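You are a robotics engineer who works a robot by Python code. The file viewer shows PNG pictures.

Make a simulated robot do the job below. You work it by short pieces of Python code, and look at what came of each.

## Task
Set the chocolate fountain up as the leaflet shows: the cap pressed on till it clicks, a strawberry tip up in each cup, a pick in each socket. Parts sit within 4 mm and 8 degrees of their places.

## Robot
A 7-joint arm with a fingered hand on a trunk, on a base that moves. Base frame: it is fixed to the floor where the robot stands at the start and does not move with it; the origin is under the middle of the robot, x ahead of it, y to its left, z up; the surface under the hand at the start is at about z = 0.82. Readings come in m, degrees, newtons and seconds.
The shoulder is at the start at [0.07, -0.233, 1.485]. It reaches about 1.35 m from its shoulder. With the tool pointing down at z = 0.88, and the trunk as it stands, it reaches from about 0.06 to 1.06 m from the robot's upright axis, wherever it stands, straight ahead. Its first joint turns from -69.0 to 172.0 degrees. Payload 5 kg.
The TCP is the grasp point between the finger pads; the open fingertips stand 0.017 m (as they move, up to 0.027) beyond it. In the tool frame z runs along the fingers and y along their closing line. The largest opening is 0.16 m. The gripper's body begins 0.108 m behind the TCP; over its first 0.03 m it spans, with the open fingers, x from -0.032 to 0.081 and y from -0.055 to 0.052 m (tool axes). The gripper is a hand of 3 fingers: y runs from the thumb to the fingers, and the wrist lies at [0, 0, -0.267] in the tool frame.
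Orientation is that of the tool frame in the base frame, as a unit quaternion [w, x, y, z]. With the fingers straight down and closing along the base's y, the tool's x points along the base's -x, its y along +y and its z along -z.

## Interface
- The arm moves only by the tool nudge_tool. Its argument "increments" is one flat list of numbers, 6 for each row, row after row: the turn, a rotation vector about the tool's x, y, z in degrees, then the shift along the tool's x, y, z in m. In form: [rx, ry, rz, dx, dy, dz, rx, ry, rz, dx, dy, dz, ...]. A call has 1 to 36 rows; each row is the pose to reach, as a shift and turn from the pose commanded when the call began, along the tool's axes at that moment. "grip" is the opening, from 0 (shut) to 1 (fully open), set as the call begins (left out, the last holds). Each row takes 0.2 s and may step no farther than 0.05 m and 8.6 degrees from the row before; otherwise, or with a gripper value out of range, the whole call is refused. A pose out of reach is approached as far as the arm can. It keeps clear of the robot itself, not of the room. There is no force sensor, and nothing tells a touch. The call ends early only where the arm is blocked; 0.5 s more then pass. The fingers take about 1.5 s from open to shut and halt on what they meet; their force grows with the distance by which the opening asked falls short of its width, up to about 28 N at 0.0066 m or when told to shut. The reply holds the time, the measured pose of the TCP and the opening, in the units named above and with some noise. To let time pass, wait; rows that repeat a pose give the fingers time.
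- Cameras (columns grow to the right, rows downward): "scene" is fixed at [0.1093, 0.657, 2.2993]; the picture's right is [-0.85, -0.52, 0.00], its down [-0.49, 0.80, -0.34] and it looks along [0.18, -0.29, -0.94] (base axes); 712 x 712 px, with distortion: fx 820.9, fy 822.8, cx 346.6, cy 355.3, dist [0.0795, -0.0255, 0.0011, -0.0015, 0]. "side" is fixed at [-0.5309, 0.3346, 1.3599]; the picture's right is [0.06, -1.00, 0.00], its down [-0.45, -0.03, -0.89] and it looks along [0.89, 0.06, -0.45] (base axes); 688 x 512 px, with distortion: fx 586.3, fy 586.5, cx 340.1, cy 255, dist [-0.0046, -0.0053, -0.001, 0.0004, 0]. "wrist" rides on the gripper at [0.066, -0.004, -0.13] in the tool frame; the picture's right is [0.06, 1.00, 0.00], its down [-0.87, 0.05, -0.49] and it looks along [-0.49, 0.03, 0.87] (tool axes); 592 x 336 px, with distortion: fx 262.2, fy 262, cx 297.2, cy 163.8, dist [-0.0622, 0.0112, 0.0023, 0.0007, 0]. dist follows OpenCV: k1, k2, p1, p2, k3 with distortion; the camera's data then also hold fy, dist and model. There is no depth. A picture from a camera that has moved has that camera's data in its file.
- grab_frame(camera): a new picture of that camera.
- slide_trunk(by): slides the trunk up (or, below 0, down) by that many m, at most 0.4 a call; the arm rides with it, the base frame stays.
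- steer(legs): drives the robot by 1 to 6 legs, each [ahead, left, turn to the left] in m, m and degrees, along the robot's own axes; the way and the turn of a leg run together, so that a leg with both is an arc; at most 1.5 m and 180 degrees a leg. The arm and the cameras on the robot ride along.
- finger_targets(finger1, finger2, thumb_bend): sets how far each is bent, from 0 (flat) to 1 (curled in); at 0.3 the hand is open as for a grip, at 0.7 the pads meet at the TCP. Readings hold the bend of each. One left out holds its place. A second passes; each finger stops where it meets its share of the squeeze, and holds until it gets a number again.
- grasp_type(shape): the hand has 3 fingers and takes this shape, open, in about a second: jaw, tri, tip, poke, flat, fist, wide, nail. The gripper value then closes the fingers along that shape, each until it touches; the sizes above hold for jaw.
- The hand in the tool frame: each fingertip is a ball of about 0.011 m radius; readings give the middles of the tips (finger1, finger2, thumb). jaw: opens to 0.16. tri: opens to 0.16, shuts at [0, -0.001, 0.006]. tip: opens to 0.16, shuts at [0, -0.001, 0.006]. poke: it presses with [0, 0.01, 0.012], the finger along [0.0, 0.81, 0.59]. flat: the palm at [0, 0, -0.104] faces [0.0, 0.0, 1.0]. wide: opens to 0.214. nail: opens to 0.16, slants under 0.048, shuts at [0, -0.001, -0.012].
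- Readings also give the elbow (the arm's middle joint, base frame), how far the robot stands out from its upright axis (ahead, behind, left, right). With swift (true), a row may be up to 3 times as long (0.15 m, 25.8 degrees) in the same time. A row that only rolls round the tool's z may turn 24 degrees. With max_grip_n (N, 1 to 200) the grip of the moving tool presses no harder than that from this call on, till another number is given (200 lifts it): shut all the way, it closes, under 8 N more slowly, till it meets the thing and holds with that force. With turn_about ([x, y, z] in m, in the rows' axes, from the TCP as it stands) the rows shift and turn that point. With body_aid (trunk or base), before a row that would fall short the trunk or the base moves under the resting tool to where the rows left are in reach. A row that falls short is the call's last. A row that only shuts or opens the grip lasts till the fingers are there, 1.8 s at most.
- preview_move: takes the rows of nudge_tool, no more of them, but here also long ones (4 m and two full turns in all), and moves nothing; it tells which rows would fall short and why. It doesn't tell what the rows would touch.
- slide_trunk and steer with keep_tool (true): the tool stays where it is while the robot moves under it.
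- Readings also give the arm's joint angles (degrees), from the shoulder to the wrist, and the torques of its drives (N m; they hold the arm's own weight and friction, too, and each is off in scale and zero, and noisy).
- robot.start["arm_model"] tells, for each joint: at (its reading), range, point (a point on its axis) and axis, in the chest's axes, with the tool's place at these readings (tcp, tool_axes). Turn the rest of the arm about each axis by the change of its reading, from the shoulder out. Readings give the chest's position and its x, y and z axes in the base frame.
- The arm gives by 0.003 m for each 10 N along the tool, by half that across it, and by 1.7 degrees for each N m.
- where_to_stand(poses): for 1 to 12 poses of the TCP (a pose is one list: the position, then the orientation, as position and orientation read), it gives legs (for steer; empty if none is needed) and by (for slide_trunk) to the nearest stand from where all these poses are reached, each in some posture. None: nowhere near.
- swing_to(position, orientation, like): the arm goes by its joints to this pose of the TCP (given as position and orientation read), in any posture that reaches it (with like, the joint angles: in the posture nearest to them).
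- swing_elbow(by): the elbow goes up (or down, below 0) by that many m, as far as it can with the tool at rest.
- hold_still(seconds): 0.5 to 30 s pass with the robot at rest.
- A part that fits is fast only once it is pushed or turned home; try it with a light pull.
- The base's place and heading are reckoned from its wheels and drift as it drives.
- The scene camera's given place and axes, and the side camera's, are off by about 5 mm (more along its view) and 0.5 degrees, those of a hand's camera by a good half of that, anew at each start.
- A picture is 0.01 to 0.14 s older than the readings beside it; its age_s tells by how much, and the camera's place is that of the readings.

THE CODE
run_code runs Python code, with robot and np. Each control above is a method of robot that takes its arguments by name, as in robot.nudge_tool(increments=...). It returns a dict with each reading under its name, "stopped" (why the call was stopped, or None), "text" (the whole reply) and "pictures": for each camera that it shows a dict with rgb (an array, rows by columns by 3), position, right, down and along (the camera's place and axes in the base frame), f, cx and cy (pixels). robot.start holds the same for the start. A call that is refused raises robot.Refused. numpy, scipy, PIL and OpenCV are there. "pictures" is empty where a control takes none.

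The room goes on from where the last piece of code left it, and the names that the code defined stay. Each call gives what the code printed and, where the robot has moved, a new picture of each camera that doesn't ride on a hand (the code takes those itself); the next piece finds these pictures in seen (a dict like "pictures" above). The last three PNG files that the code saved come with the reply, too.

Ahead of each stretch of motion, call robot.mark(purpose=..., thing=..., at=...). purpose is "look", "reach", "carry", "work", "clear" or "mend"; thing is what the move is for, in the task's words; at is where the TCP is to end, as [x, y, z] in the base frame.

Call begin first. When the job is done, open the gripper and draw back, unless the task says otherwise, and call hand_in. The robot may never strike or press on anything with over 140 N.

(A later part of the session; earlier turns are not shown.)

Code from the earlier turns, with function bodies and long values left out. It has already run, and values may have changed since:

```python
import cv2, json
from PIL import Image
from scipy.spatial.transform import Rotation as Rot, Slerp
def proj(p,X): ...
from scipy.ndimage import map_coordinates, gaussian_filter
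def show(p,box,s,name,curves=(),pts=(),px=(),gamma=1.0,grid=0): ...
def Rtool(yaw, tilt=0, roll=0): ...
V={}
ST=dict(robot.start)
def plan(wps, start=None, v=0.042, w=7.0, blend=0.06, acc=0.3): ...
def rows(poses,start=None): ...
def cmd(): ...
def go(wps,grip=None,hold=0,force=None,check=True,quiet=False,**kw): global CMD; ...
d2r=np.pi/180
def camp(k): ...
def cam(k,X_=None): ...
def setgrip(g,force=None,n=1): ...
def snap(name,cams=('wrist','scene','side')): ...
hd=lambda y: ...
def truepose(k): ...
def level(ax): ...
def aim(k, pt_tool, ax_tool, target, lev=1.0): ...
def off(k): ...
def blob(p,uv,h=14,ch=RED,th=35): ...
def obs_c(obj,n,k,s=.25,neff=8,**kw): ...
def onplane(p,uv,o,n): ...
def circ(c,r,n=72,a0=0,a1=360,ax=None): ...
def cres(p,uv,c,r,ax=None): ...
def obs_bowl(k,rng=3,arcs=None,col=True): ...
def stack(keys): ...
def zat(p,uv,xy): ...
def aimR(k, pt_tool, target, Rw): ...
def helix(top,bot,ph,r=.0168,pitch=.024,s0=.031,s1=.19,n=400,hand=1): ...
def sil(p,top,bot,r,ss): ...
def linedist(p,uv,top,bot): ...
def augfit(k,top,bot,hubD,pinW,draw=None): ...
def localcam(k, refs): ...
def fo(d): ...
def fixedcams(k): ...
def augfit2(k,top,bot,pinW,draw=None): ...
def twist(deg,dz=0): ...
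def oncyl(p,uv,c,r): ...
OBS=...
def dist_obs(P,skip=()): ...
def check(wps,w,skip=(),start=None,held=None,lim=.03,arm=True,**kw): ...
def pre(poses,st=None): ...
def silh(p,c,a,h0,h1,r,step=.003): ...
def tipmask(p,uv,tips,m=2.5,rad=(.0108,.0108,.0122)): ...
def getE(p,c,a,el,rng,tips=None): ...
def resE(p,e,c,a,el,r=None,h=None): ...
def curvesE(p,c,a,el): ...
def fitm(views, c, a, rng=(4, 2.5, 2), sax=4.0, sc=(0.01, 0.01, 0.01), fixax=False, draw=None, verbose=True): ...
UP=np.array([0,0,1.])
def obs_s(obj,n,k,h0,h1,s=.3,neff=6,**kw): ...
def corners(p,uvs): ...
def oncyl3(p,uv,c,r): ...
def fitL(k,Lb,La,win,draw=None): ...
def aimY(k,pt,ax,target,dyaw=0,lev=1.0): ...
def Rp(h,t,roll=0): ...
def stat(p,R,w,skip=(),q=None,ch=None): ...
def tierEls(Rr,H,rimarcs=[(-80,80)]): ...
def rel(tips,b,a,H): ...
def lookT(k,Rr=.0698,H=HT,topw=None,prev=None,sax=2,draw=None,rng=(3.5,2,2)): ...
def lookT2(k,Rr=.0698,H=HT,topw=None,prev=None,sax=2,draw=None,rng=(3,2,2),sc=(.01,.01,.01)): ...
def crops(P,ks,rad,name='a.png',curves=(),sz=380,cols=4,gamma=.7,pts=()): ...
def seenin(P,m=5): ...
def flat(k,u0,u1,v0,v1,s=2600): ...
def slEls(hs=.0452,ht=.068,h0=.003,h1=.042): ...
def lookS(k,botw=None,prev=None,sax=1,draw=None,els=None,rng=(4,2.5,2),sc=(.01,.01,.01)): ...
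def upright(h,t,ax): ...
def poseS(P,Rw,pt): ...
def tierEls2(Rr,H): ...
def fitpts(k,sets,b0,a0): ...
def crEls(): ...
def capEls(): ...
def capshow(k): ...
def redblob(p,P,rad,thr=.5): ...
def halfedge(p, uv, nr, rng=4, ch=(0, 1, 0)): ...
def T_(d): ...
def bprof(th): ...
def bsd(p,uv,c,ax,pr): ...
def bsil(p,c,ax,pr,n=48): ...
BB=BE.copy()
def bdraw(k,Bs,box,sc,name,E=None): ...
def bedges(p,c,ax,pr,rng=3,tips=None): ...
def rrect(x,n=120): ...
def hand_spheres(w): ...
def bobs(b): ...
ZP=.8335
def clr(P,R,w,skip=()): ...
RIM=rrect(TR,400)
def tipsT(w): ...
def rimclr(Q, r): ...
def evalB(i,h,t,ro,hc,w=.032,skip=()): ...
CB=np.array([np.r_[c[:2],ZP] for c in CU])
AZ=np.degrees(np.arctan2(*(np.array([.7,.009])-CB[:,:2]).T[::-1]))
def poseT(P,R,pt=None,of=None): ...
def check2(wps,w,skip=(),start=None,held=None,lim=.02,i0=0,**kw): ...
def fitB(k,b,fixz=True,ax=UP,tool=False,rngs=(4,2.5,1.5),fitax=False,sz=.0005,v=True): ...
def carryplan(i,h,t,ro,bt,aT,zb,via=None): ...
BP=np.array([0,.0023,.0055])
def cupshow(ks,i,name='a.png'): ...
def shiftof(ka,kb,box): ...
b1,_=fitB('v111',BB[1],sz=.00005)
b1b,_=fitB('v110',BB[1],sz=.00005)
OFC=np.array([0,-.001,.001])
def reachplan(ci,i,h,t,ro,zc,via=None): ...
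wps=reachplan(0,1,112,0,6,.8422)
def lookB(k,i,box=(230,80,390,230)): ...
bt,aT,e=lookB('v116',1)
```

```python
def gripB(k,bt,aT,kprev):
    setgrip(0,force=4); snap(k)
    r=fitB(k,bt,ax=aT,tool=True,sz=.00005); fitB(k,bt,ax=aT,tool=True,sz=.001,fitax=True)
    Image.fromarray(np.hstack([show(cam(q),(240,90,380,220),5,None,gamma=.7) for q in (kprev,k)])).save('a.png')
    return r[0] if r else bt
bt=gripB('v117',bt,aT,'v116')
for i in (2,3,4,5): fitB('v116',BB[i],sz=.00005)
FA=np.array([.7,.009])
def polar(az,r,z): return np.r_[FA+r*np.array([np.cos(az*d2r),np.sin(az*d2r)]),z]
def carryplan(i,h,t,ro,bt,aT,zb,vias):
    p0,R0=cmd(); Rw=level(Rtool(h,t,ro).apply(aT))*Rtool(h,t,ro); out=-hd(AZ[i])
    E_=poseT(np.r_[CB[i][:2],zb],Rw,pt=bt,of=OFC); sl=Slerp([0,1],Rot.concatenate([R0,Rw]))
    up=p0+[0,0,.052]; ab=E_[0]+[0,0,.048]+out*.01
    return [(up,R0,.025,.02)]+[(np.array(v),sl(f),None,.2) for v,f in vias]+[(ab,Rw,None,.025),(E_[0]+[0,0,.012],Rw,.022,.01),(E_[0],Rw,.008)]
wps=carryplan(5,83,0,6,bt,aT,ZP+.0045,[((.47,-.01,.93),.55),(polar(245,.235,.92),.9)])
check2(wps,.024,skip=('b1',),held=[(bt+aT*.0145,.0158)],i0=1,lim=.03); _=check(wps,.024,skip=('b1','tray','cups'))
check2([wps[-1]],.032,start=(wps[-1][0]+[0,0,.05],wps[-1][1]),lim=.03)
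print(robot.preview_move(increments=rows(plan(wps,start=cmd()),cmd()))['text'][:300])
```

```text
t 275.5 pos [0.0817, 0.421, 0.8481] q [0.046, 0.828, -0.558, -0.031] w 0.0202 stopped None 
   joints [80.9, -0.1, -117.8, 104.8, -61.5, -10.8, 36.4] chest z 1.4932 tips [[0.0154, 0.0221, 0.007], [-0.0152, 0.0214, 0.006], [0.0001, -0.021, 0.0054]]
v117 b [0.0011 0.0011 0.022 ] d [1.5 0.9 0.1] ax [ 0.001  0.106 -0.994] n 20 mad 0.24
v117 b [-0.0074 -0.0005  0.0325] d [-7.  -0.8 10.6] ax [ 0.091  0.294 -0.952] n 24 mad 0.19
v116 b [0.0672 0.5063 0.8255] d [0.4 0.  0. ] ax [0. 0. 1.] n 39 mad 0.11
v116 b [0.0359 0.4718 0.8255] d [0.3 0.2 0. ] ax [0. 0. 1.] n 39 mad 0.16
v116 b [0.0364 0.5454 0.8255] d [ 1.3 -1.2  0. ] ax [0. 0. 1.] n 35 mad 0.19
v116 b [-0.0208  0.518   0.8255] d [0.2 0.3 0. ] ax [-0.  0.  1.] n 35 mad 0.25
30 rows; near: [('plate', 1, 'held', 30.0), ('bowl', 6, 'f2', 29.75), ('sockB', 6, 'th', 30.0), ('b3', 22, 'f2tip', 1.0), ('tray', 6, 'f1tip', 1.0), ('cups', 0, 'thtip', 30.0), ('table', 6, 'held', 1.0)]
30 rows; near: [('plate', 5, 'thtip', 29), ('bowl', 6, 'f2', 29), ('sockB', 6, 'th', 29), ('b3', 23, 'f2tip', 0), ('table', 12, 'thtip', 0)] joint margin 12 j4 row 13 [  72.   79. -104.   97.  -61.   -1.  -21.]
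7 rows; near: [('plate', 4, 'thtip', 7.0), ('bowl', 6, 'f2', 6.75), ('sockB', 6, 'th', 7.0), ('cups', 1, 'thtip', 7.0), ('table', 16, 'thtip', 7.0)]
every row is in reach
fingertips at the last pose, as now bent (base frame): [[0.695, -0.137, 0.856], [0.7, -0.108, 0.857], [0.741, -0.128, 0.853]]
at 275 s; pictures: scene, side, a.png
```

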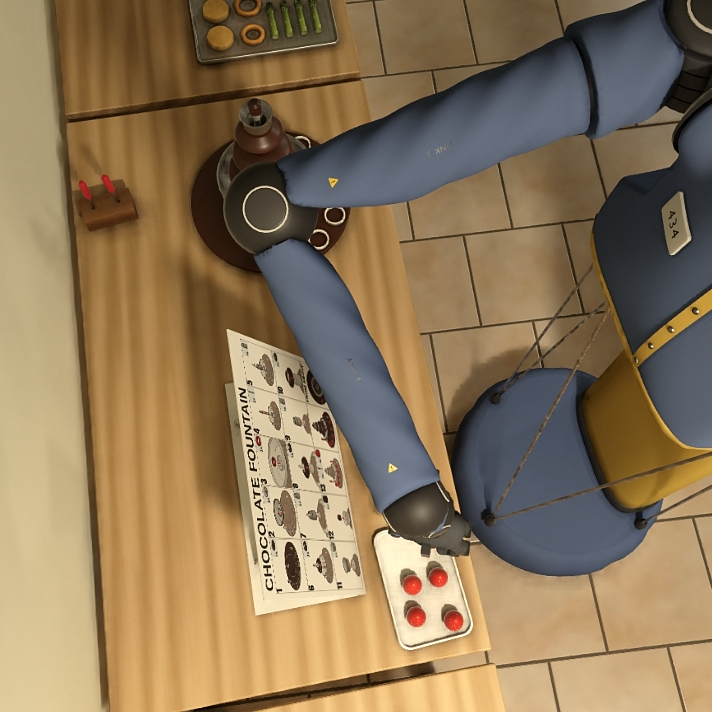

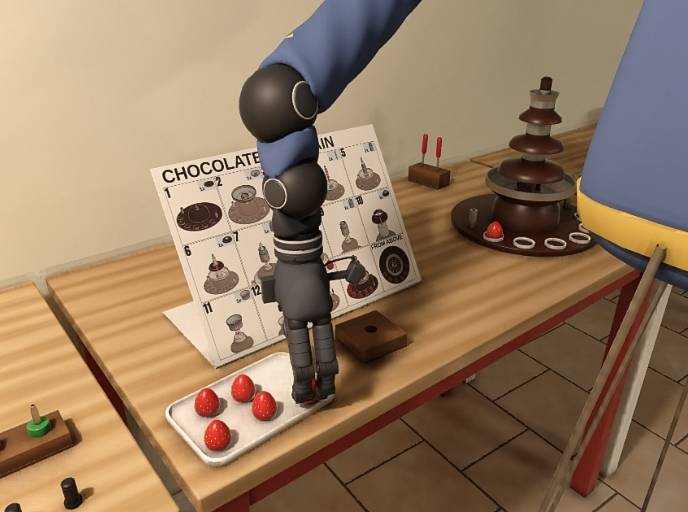

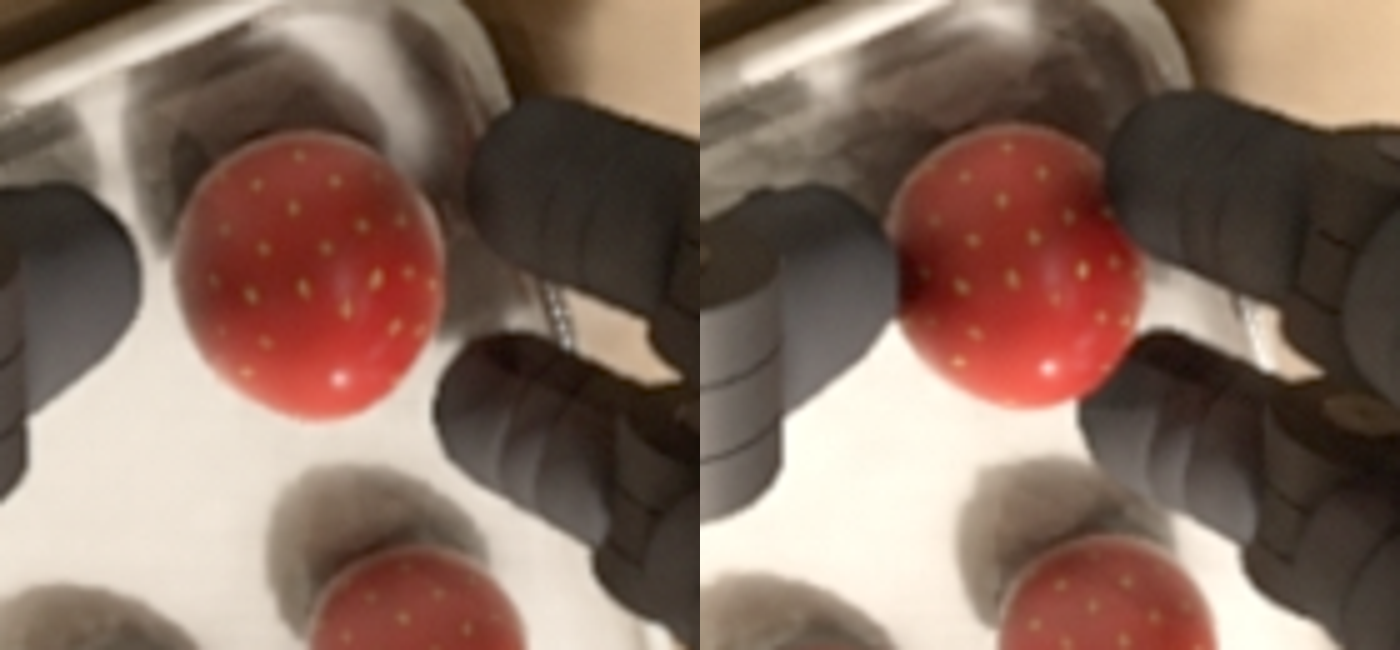

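```python
robot.mark(purpose='carry',thing='strawberry',at=list(map(float,wps[-1][0])))
p0,R0=cmd(); go([(p0+[0,0,.012],R0,.008)])
snap('v118'); print(off('v118')*1000)
def seedshift(ka,kb,box=(286,122,320,168)):
    a=V[ka]['rgb'][...,1].astype(np.float32); b=V[kb]['rgb'][...,1].astype(np.float32)
    hp=lambda z:gaussian_filter(z,.7)-gaussian_filter(z,2); a,b=hp(a),hp(b); x0,y0,x1,y1=box
    r=cv2.matchTemplate(b[y0-15:y1+15,x0-15:x1+15],a[y0:y1,x0:x1],cv2.TM_CCOEFF_NORMED); r2=cv2.resize(r,None,fx=10,fy=10,interpolation=cv2.INTER_CUBIC); j=np.unravel_index(r2.argmax(),r2.shape)
    return np.round([(j[1]+.5)/10-.5-15,(j[0]+.5)/10-.5-15],1),round(float(r2.max()),2)
print(seedshift('v117','v118'),seedshift('v112','v113'))
Image.fromarray(np.hstack([show(cam(q),(240,90,380,220),5,None,gamma=.7) for q in ('v117','v118')])).save('a.png')
```

```text
t 276.2 pos [0.0811, 0.4232, 0.8588] q [0.044, 0.828, -0.557, -0.031] w 0.0208 stopped None 
   joints [81.5, 0.1, -117.3, 105.8, -62.0, -10.8, 37.0] chest z 1.4932 tips [[0.0152, 0.0218, 0.0056], [-0.0152, 0.0214, 0.006], [0.0002, -0.0208, 0.0047]]
   rows 2 err mm [-1.3  0.1 -0.1] deg [0.06 0.21 0.14]
[-1.4813  0.305   0.3036]
(array([1.6, 1.2]), 0.95) (array([0.2, 0.2]), 0.5)
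at 276 s; pictures: scene, side, a.png
```

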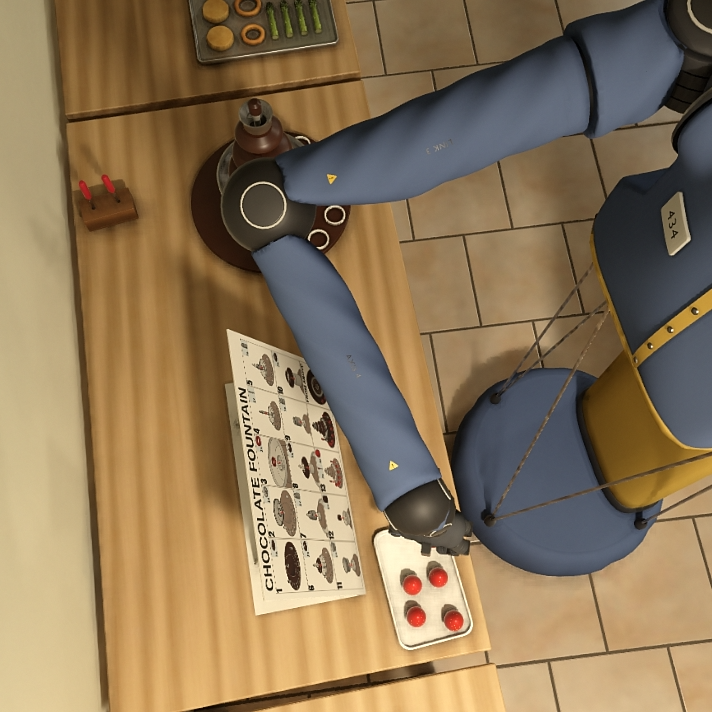

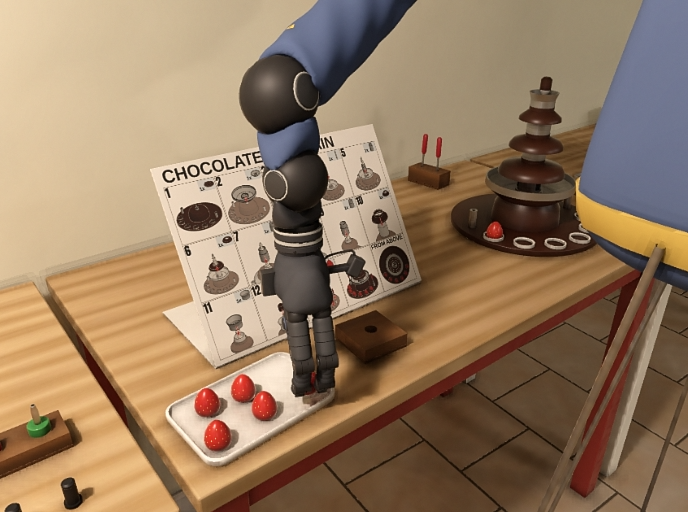

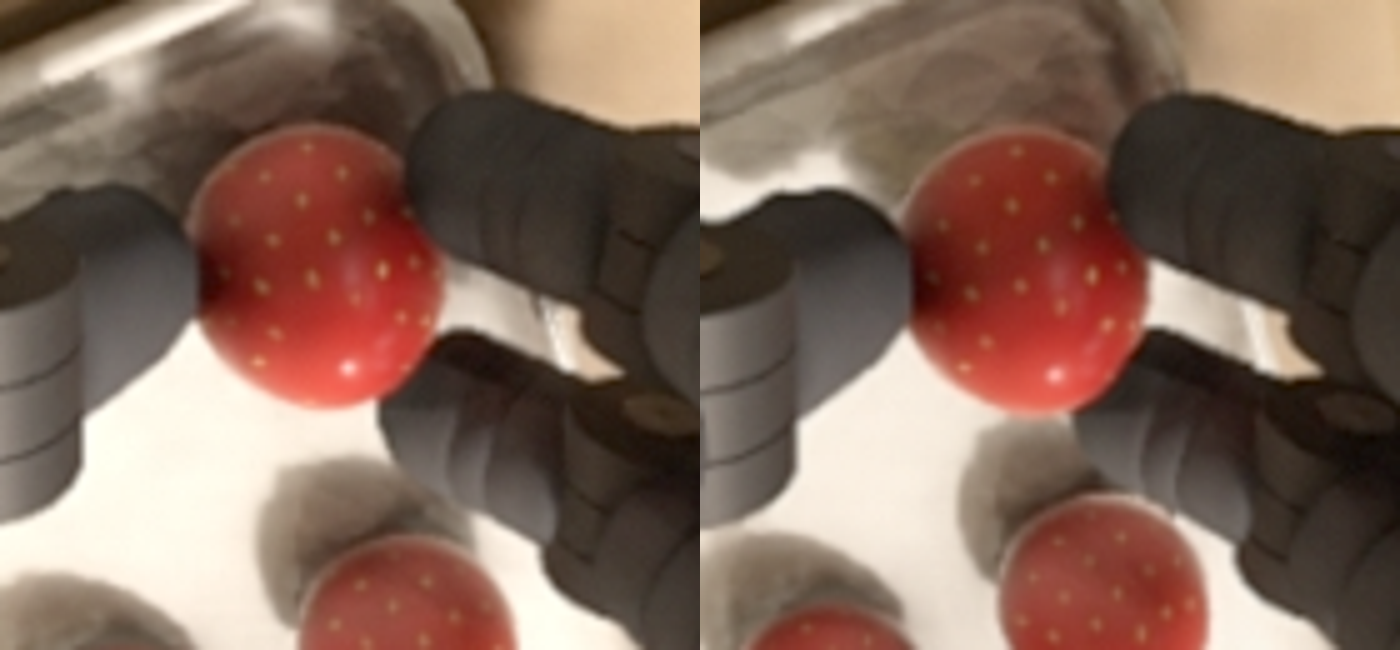

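```python
bt,_=fitB('v118',bt,ax=aT,tool=True,sz=.00005)
wps=carryplan(5,84,0,6,bt,aT,ZP+.0047,[((.47,-.01,.93),.55),(polar(245,.235,.92),.9)])
wps[0]=(wps[0][0]-[0,0,.012],)+wps[0][1:]
check2(wps,.024,skip=('b1',),held=[(bt+aT*.0145,.0158)],i0=1,lim=.02)
robot.mark(purpose='carry',thing='strawberry',at=list(map(float,wps[-1][0])))
go(wps)
snap('v119'); print(off('v119')*1000,seedshift('v118','v119')); tp,R=truepose('v119'); print('berry world',tp+R.apply(bt),R.apply(aT),CB[5])
cupshow(['v119','v119S','v119D'],5)
Image.fromarray(np.hstack([show(cam(q),(240,90,380,220),5,None,gamma=.7) for q in ('v118','v119')])).save('b.png')
```

```text
v118 b [0.0005 0.0024 0.0222] d [-0.6  1.2  0.1] ax [ 0.001  0.106 -0.994] n 25 mad 0.12
29 rows; near: [('plate', 1, 'held', 29.0), ('bowl', 7, 'f2', 28.75), ('sockB', 5, 'th', 29.0), ('tray', 18, 'f1tip', 1.0), ('cups', 0, 'thtip', 29.0), ('table', 14, 'held', 29.0)]
t 283.1 pos [0.7197, -0.1242, 0.8622] q [-0.035, -0.67, 0.74, 0.04] w 0.0206 stopped None 
   joints [87.4, 78.3, -122.8, 98.4, -57.1, -0.1, -19.9] chest z 1.4996 tips [[0.0152, 0.0218, 0.0056], [-0.0152, 0.0214, 0.006], [0.0002, -0.0208, 0.0047]]
   rows 29 err mm [-1.5  1.   3.2] deg [ 0.14 -0.01  0.31]
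[-0.8505  1.4426  3.2568] (array([-0.4, -0.2]), 0.41)
berry world [ 0.7156 -0.1237  0.8405] [-0.0008 -0.0018  1.    ] [ 0.7165 -0.1262  0.8335]
at 283 s; pictures: scene, side, a.png, b.png
```

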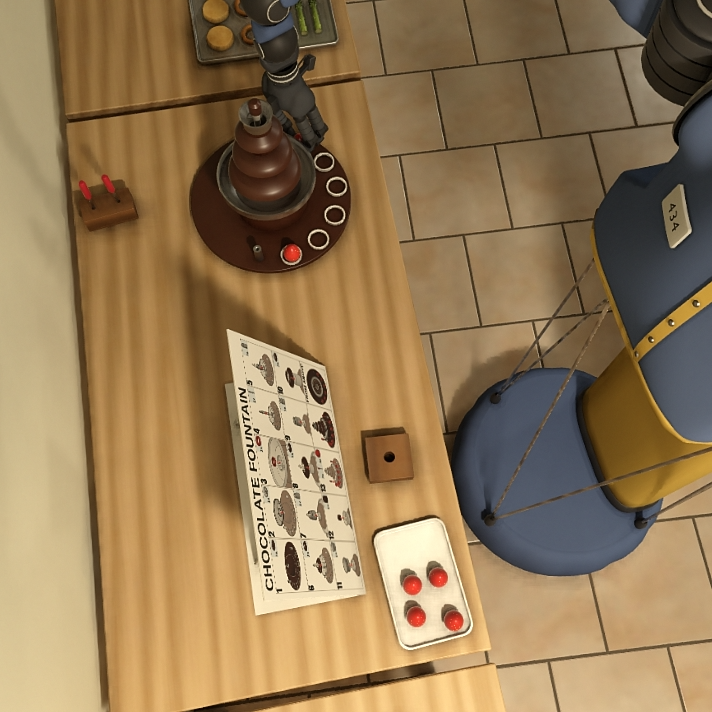

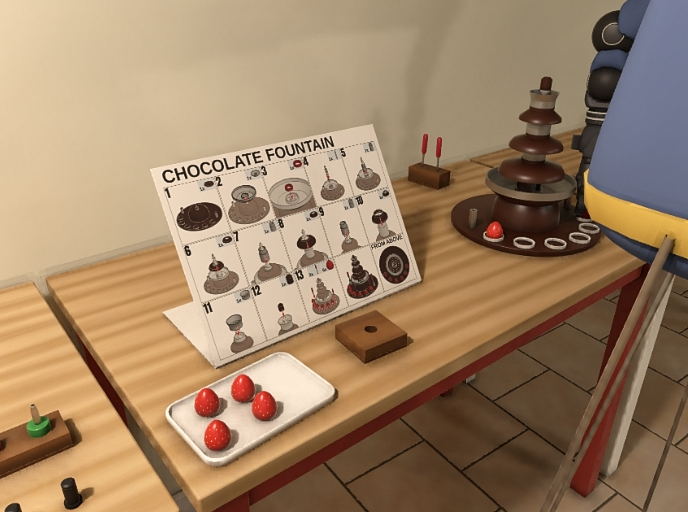

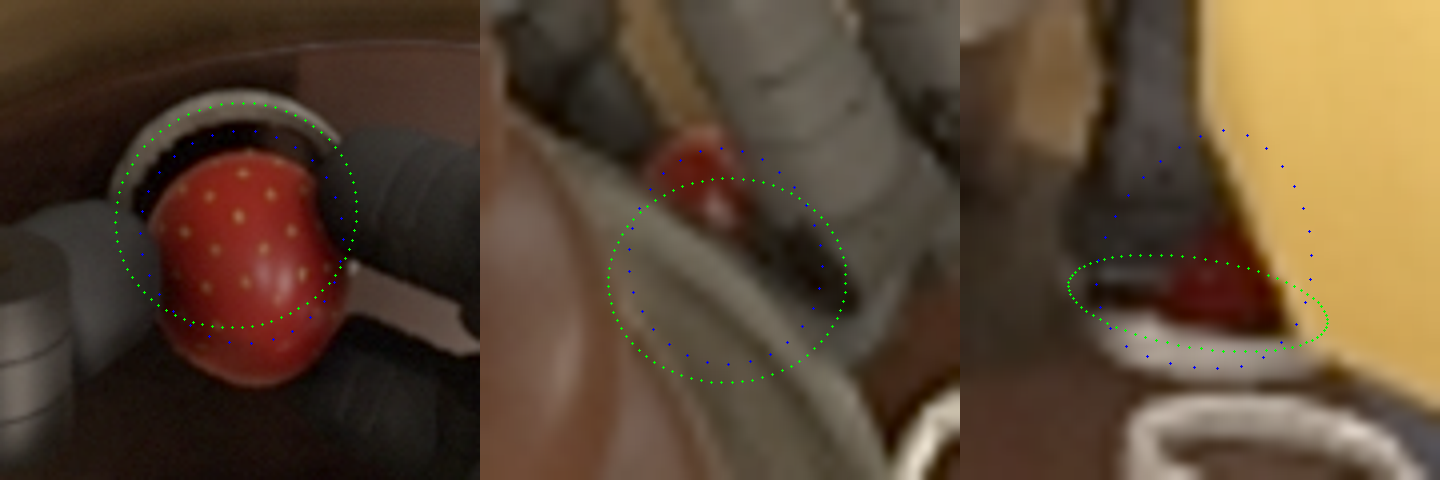

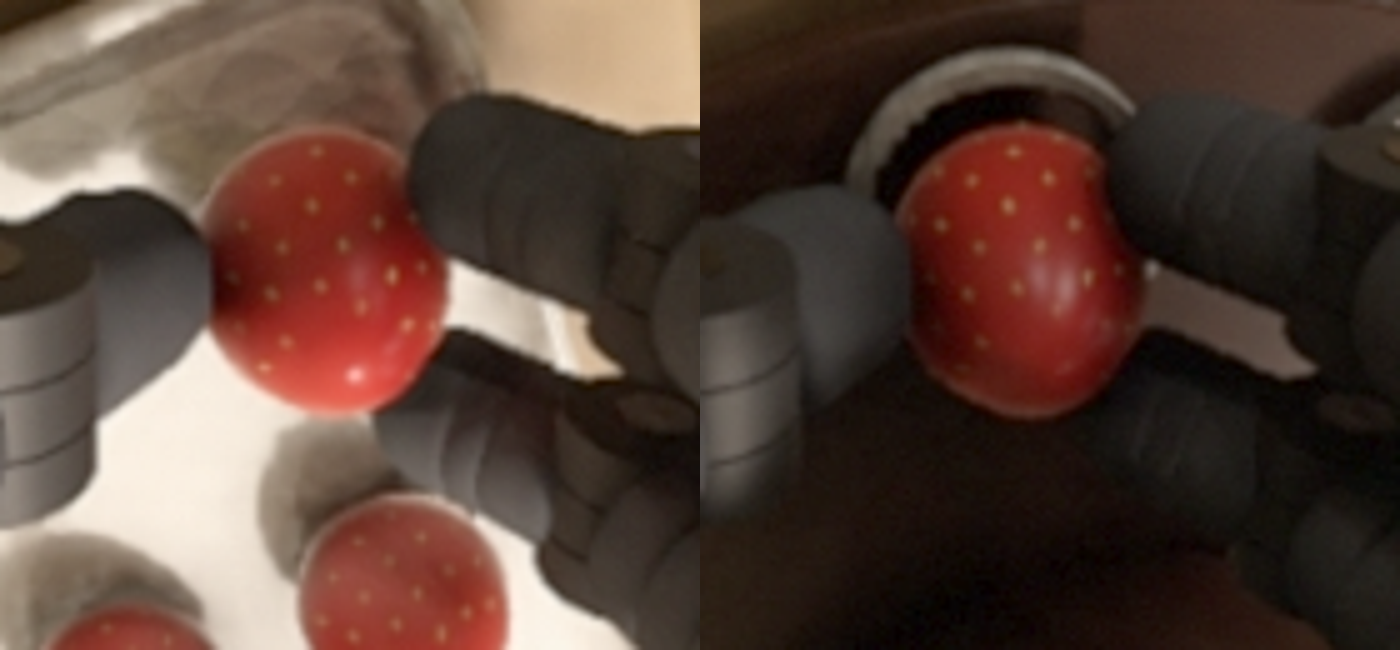

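```python
ringE=[('c',0,.0195,dict(arcs=[(0,359)],mode='ridge',minG=12,step=8))]
def fitcup(k,i):
    tp,R=truepose(k); c,a=fitm([(cam(k),ringE,np.array(V[k]['st']['fingertips']) ,1)],np.r_[CB[i][:2],.840],UP,fixax=True,sc=(.01,.01,.0001),rng=(3,2,1.5),verbose=False); print('cup',i,((c-np.r_[CB[i][:2],.84])*1000).round(1)); return c
print([round(float((tp+R.apply(t))[2]),4) for t in ST['fingertips']],ST['joint torques'])
c5=fitcup('v119',5); fitcup('v119',4)
G=aim('v119',bt,aT,np.r_[CB[5][:2]+[.0004,0],ZP+.004],lev=0)
go([(G[0],G[1],.004)])
snap('v120'); print(off('v120')*1000); tp,R=truepose('v120'); B=tp+R.apply(bt); print('berry world',B,ST['joint torques'])
if np.linalg.norm(B[:2]-CB[5][:2])<.002:
    robot.mark(purpose='clear',thing='strawberry',at=list(map(float,G[0])))
    setgrip(.19)
snap('v121')
cupshow(['v120','v121','v121S','v121D'],5)
```

```text
[0.8589, 0.8585, 0.8554] [28.91, 4.0, 15.53, 1.73, 0.03, -0.05, -0.04]
cup 5 [-0.3 -0.7  0. ]
cup 4 [-1.1  1.1  0. ]
t 283.8 pos [0.7218, -0.1284, 0.8577] q [-0.035, -0.67, 0.74, 0.04] w 0.0206 stopped None 
   joints [87.1, 78.2, -122.8, 97.9, -56.7, 0.1, -20.3] chest z 1.4996 tips [[0.0152, 0.0218, 0.0056], [-0.0152, 0.0214, 0.006], [0.0002, -0.0208, 0.0047]]
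   rows 2 err mm [-0.6 -0.8  1.7] deg [ 0.14 -0.01  0.31]
[-0.2445  0.0957  1.523 ]
berry world [ 0.7174 -0.1276  0.8358] [30.28, 2.27, 14.71, 2.28, -0.1, -0.09, 0.05]
t 284.9 pos [0.7216, -0.1284, 0.8579] q [-0.035, -0.67, 0.74, 0.04] w 0.0301 stopped None 
   joints [87.1, 78.2, -122.8, 98.0, -56.7, 0.1, -20.3] chest z 1.4996 tips [[0.0148, 0.0252, 0.0058], [-0.0161, 0.0259, 0.006], [-0.0004, -0.0266, 0.0052]]
at 285 s; pictures: scene, side, a.png
```

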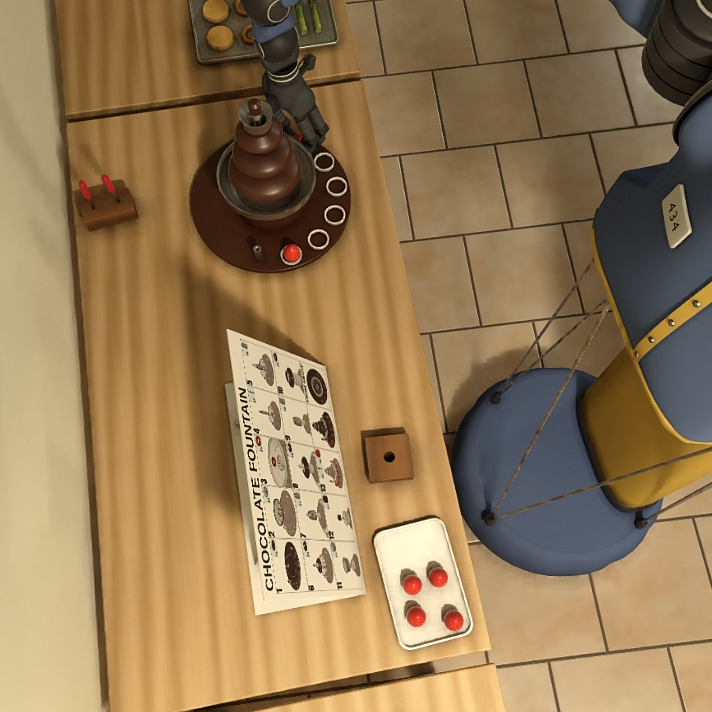

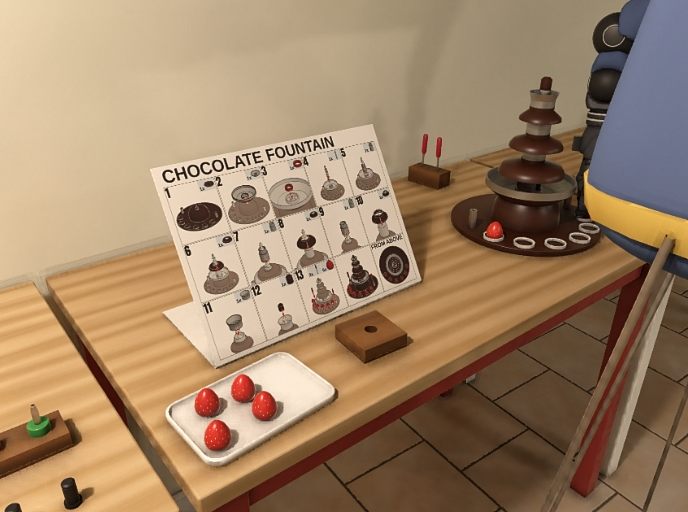

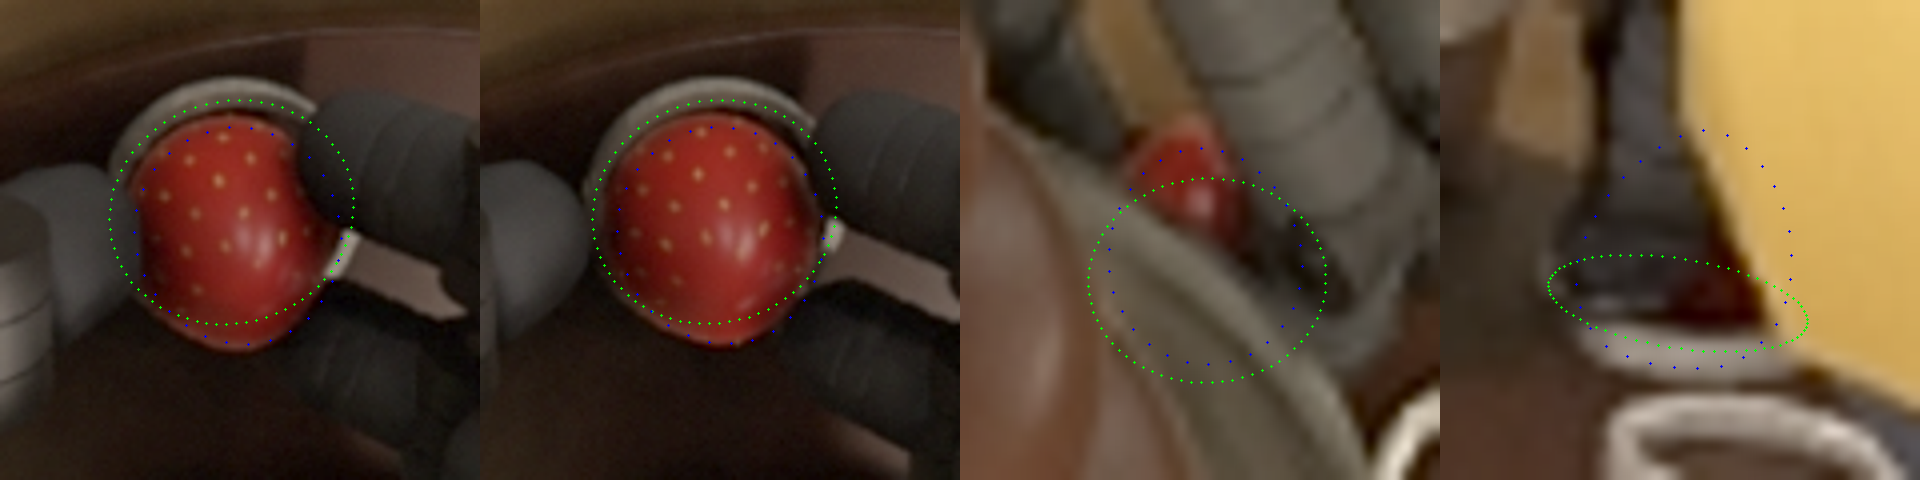

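```python
OBS['c5']=bobs(CB[5]); del OBS['b1']; ZP=.8345; CB[:,2]=ZP
BB[2,:2]=[.0671,.5063]; BB[3,:2]=[.0358,.4717]; BB[5,:2]=[-.0209,.5178]
def reachplan(ci,i,h,t,ro,zc,vias):
    p0,R0=cmd(); Rw=Rtool(h,t,ro); out=-hd(AZ[ci]); G=poseT(np.r_[BB[i][:2],zc],Rw); sl=Slerp([0,1],Rot.concatenate([R0,Rw]))
    return [(p0+[0,0,.05]+out*.004,R0,.022,.02)]+[(np.array(v),sl(f),None,.2) for v,f in vias]+[(G[0]+[0,0,.058],Rw,None,.025),(G[0]+[0,0,.012],Rw,.022,.01),(G[0],Rw,.008)]
OFT=np.array([-.0013,-.0008,.0004])
wps=reachplan(5,3,48,2,0,.8408,[(polar(245,.235,.92),.15),((.47,-.01,.93),.45)])
check2(wps,.0344,skip=('cups',),i0=0); _=check(wps,.0344,skip=('cups','tray'))
```

```text
32 rows; near: [('plate', 1, 'thtip', 0.0), ('bowl', 9, 'f2', 0.0), ('sockB', 7, 'th', 0.0), ('b2', 13, 'f2tip', 32.0), ('b3', 3, 'f1tip', 31.75), ('b4', 16, 'f2', 32.0), ('b5', 8, 'f1', 32.0), ('tray', 10, 'f1tip', 32.0), ('c5', 2, 'f2tip', 0.0), ('table', 7, 'thtip', 32.0)]
32 rows; near: [('plate', 8, 'thtip', 0), ('bowl', 9, 'f2', 0), ('sockB', 8, 'th', 0), ('b2', 13, 'f2tip', 31), ('b3', 3, 'f1tip', 31), ('b4', 16, 'f2', 31), ('b5', 8, 'f1', 31), ('c5', 3, 'f2tip', 0), ('table', 7, 'thtip', 31)] joint margin 10 j4 row 14 [  78.   -9. -116.   97.  -68.  -17.  104.]
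at 285 s; pictures: none, as the robot has not moved
```

```python
robot.mark(purpose='reach',thing='strawberry',at=list(map(float,wps[-1][0])))
go(wps,grip=.215)
snap('v122'); bt,aT,e=lookB('v122',3)
show(cam('v122'),(200,40,440,260),3,'b.png',gamma=.8)
if e<.0022: bt=gripB('v123',bt,aT,'v122')
cupshow(['v122S','v122D'],5,'c.png')
```

```text
t 292.2 pos [0.0374, 0.4688, 0.8452] q [0.014, -0.406, 0.914, 0.004] w 0.0342 stopped None 
   joints [79.1, -8.8, -116.8, 99.4, -67.6, -16.4, 105.5] chest z 1.496 tips [[0.0142, 0.0281, 0.0064], [-0.0149, 0.0284, 0.0058], [0.0002, -0.0286, 0.0052]]
   rows 32 err mm [-1.3 -2.  -0.7] deg [-0.41  0.06 -0.1 ]
off [-0.7 -1.4  0.2] ball centre [0.0364 0.4711 0.8406] tips z [0.8391, 0.8406, 0.841]
v122 b [0.0009 0.0027 0.0206] d [ 0.5 -0.5 -0. ] ax [-0.03  -0.004 -1.   ] n 15 mad 0.27
   axis passes grip point at [ 0.4  0.3 -0. ] height 15.1
t 293.4 pos [0.0375, 0.4687, 0.8452] q [0.014, -0.406, 0.914, 0.004] w 0.0234 stopped None 
   joints [79.1, -8.8, -116.8, 99.4, -67.6, -16.4, 105.5] chest z 1.496 tips [[0.0147, 0.0223, 0.0062], [-0.0151, 0.0223, 0.0058], [-0.0001, -0.0235, 0.0053]]
at 293 s; pictures: scene, side, b.png, a.png, c.png
```

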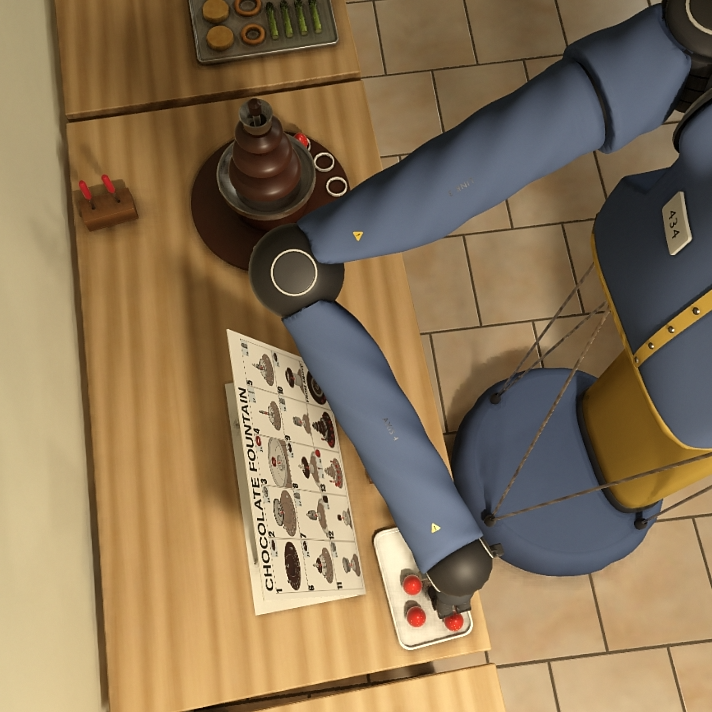

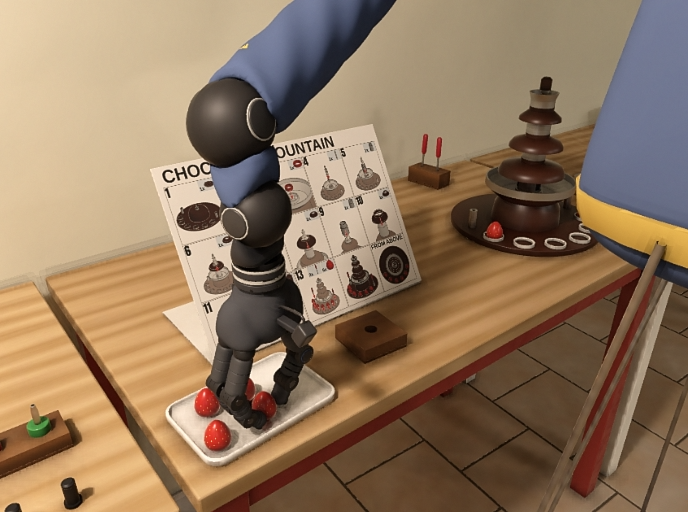

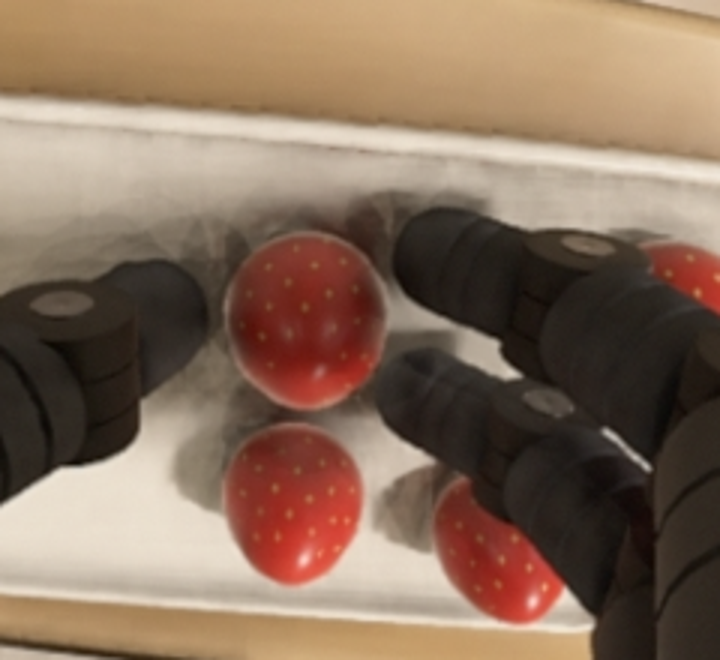

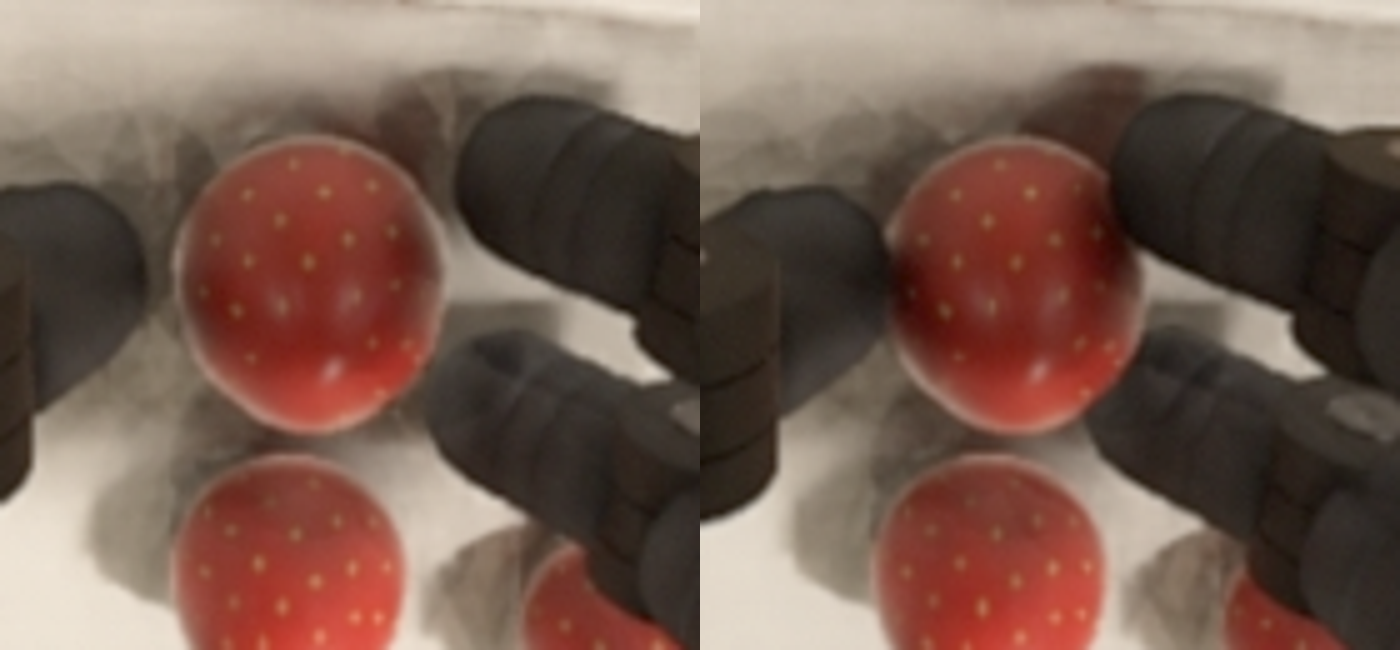

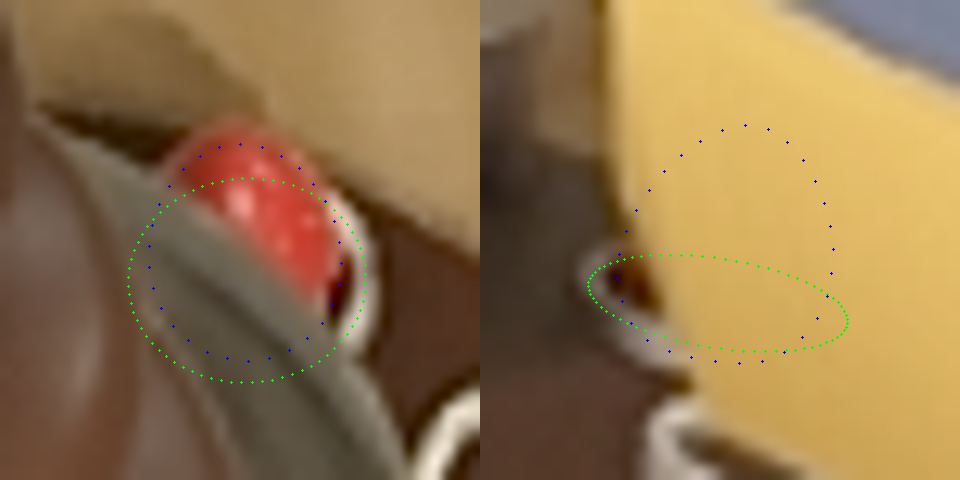

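```python
bt=np.array([0,.0019,.0204]); del OBS['b3']
OFC=np.array([-.0005,.0005,.0021])
wps=carryplan(4,58,2,0,bt,aT,ZP+.004,[((.45,.0,.93),.6),(polar(232,.215,.915),.92)])
check2(wps,.024,held=[(bt+aT*.0145,.0158)],i0=1,lim=.02); _=check(wps,.032,skip=('tray','cups'))
def placeB(wps,i,bt,aT,k0,k1,k2,g=.2):
    robot.mark(purpose='carry',thing='strawberry',at=list(map(float,wps[-1][0])))
    go(wps); snap(k1); tp,R=truepose(k1); B=tp+R.apply(bt); c=fitcup(k1,i); d=B-np.r_[c[:2],ZP]; ss=seedshift(k0,k1)
    print('off',(off(k1)*1000).round(1),'seeds',ss,'berry from seat',(d*1000).round(1),R.apply(aT))
    if np.linalg.norm(d[:2])<.002 and d[2]<.0058 and np.abs(ss[0]).max()<2.5:
        robot.mark(purpose='clear',thing='strawberry',at=list(map(float,wps[-1][0]))); setgrip(g); print('RELEASED')
    snap(k2); cupshow([k1,k2,k2+'S',k2+'D'],i); show(cam(k2),(100,0,500,250),3.5,'b.png',gamma=.6)
```

```text
29 rows; near: [('plate', 1, 'held', 29.0), ('bowl', 13, 'f2', 29.0), ('b2', 11, 'f2tip', 1.0), ('b4', 20, 'f2', 1.0), ('b5', 14, 'f1', 1.0), ('tray', 12, 'f1tip', 1.0), ('cups', 0, 'thtip', 29.0), ('c5', 9, 'th', 29.0), ('table', 7, 'held', 1.0)]
29 rows; near: [('plate', 5, 'thtip', 28), ('bowl', 13, 'f2', 28), ('b2', 13, 'f2tip', 0), ('b4', 19, 'f2', 0), ('b5', 12, 'f1', 0), ('c5', 8, 'th', 28), ('table', 14, 'thtip', 0)] joint margin 8 j4 row 15 [  71.   83. -107.  110.  -55.  -14.   10.]
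at 293 s; pictures: none, as the robot has not moved
```

```python
wps=carryplan(4,58,2,0,bt,aT,ZP+.004,[((.475,.0,.93),.6),(polar(230,.21,.915),.92)])
check2(wps,.024,held=[(bt+aT*.0145,.0158)],i0=1,lim=.02)
placeB(wps,4,bt,aT,'v123','v124','v125')
```

```text
29 rows; near: [('plate', 1, 'held', 29.0), ('bowl', 13, 'f2', 29.0), ('b2', 11, 'f2tip', 1.0), ('b4', 20, 'f2', 1.0), ('b5', 14, 'f1', 1.0), ('tray', 12, 'f1tip', 1.0), ('cups', 0, 'thtip', 29.0), ('c5', 9, 'th', 29.0), ('table', 7, 'held', 1.0)]
t 299.7 pos [0.6546, -0.122, 0.8579] q [0.014, -0.484, 0.875, 0.004] w 0.0216 stopped None 
   joints [84.9, 82.5, -121.9, 111.3, -53.7, -14.4, 12.0] chest z 1.4934 tips [[0.0143, 0.0226, 0.0075], [-0.0151, 0.0223, 0.0058], [-0.0001, -0.0235, 0.0053]]
   rows 29 err mm [-0.6 -0.7  1.1] deg [-0.17 -0.09 -0.11]
cup 4 [-0.3 -1.5  0. ]
off [ 0.3 -0.4  1.5] seeds (array([ 1.6, -1.3]), 0.57) berry from seat [1.1 0.5 3.4] [-0.0012  0.0028  1.    ]
t 301.3 pos [0.6545, -0.1214, 0.8578] q [0.014, -0.484, 0.875, 0.004] w 0.0315 stopped None 
   joints [84.9, 82.5, -121.9, 111.4, -53.7, -14.5, 12.2] chest z 1.4934 tips [[0.0143, 0.0255, 0.0067], [-0.0154, 0.0272, 0.0064], [-0.0005, -0.0278, 0.0052]]
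RELEASED
at 301 s; pictures: scene, side, a.png, b.png
```

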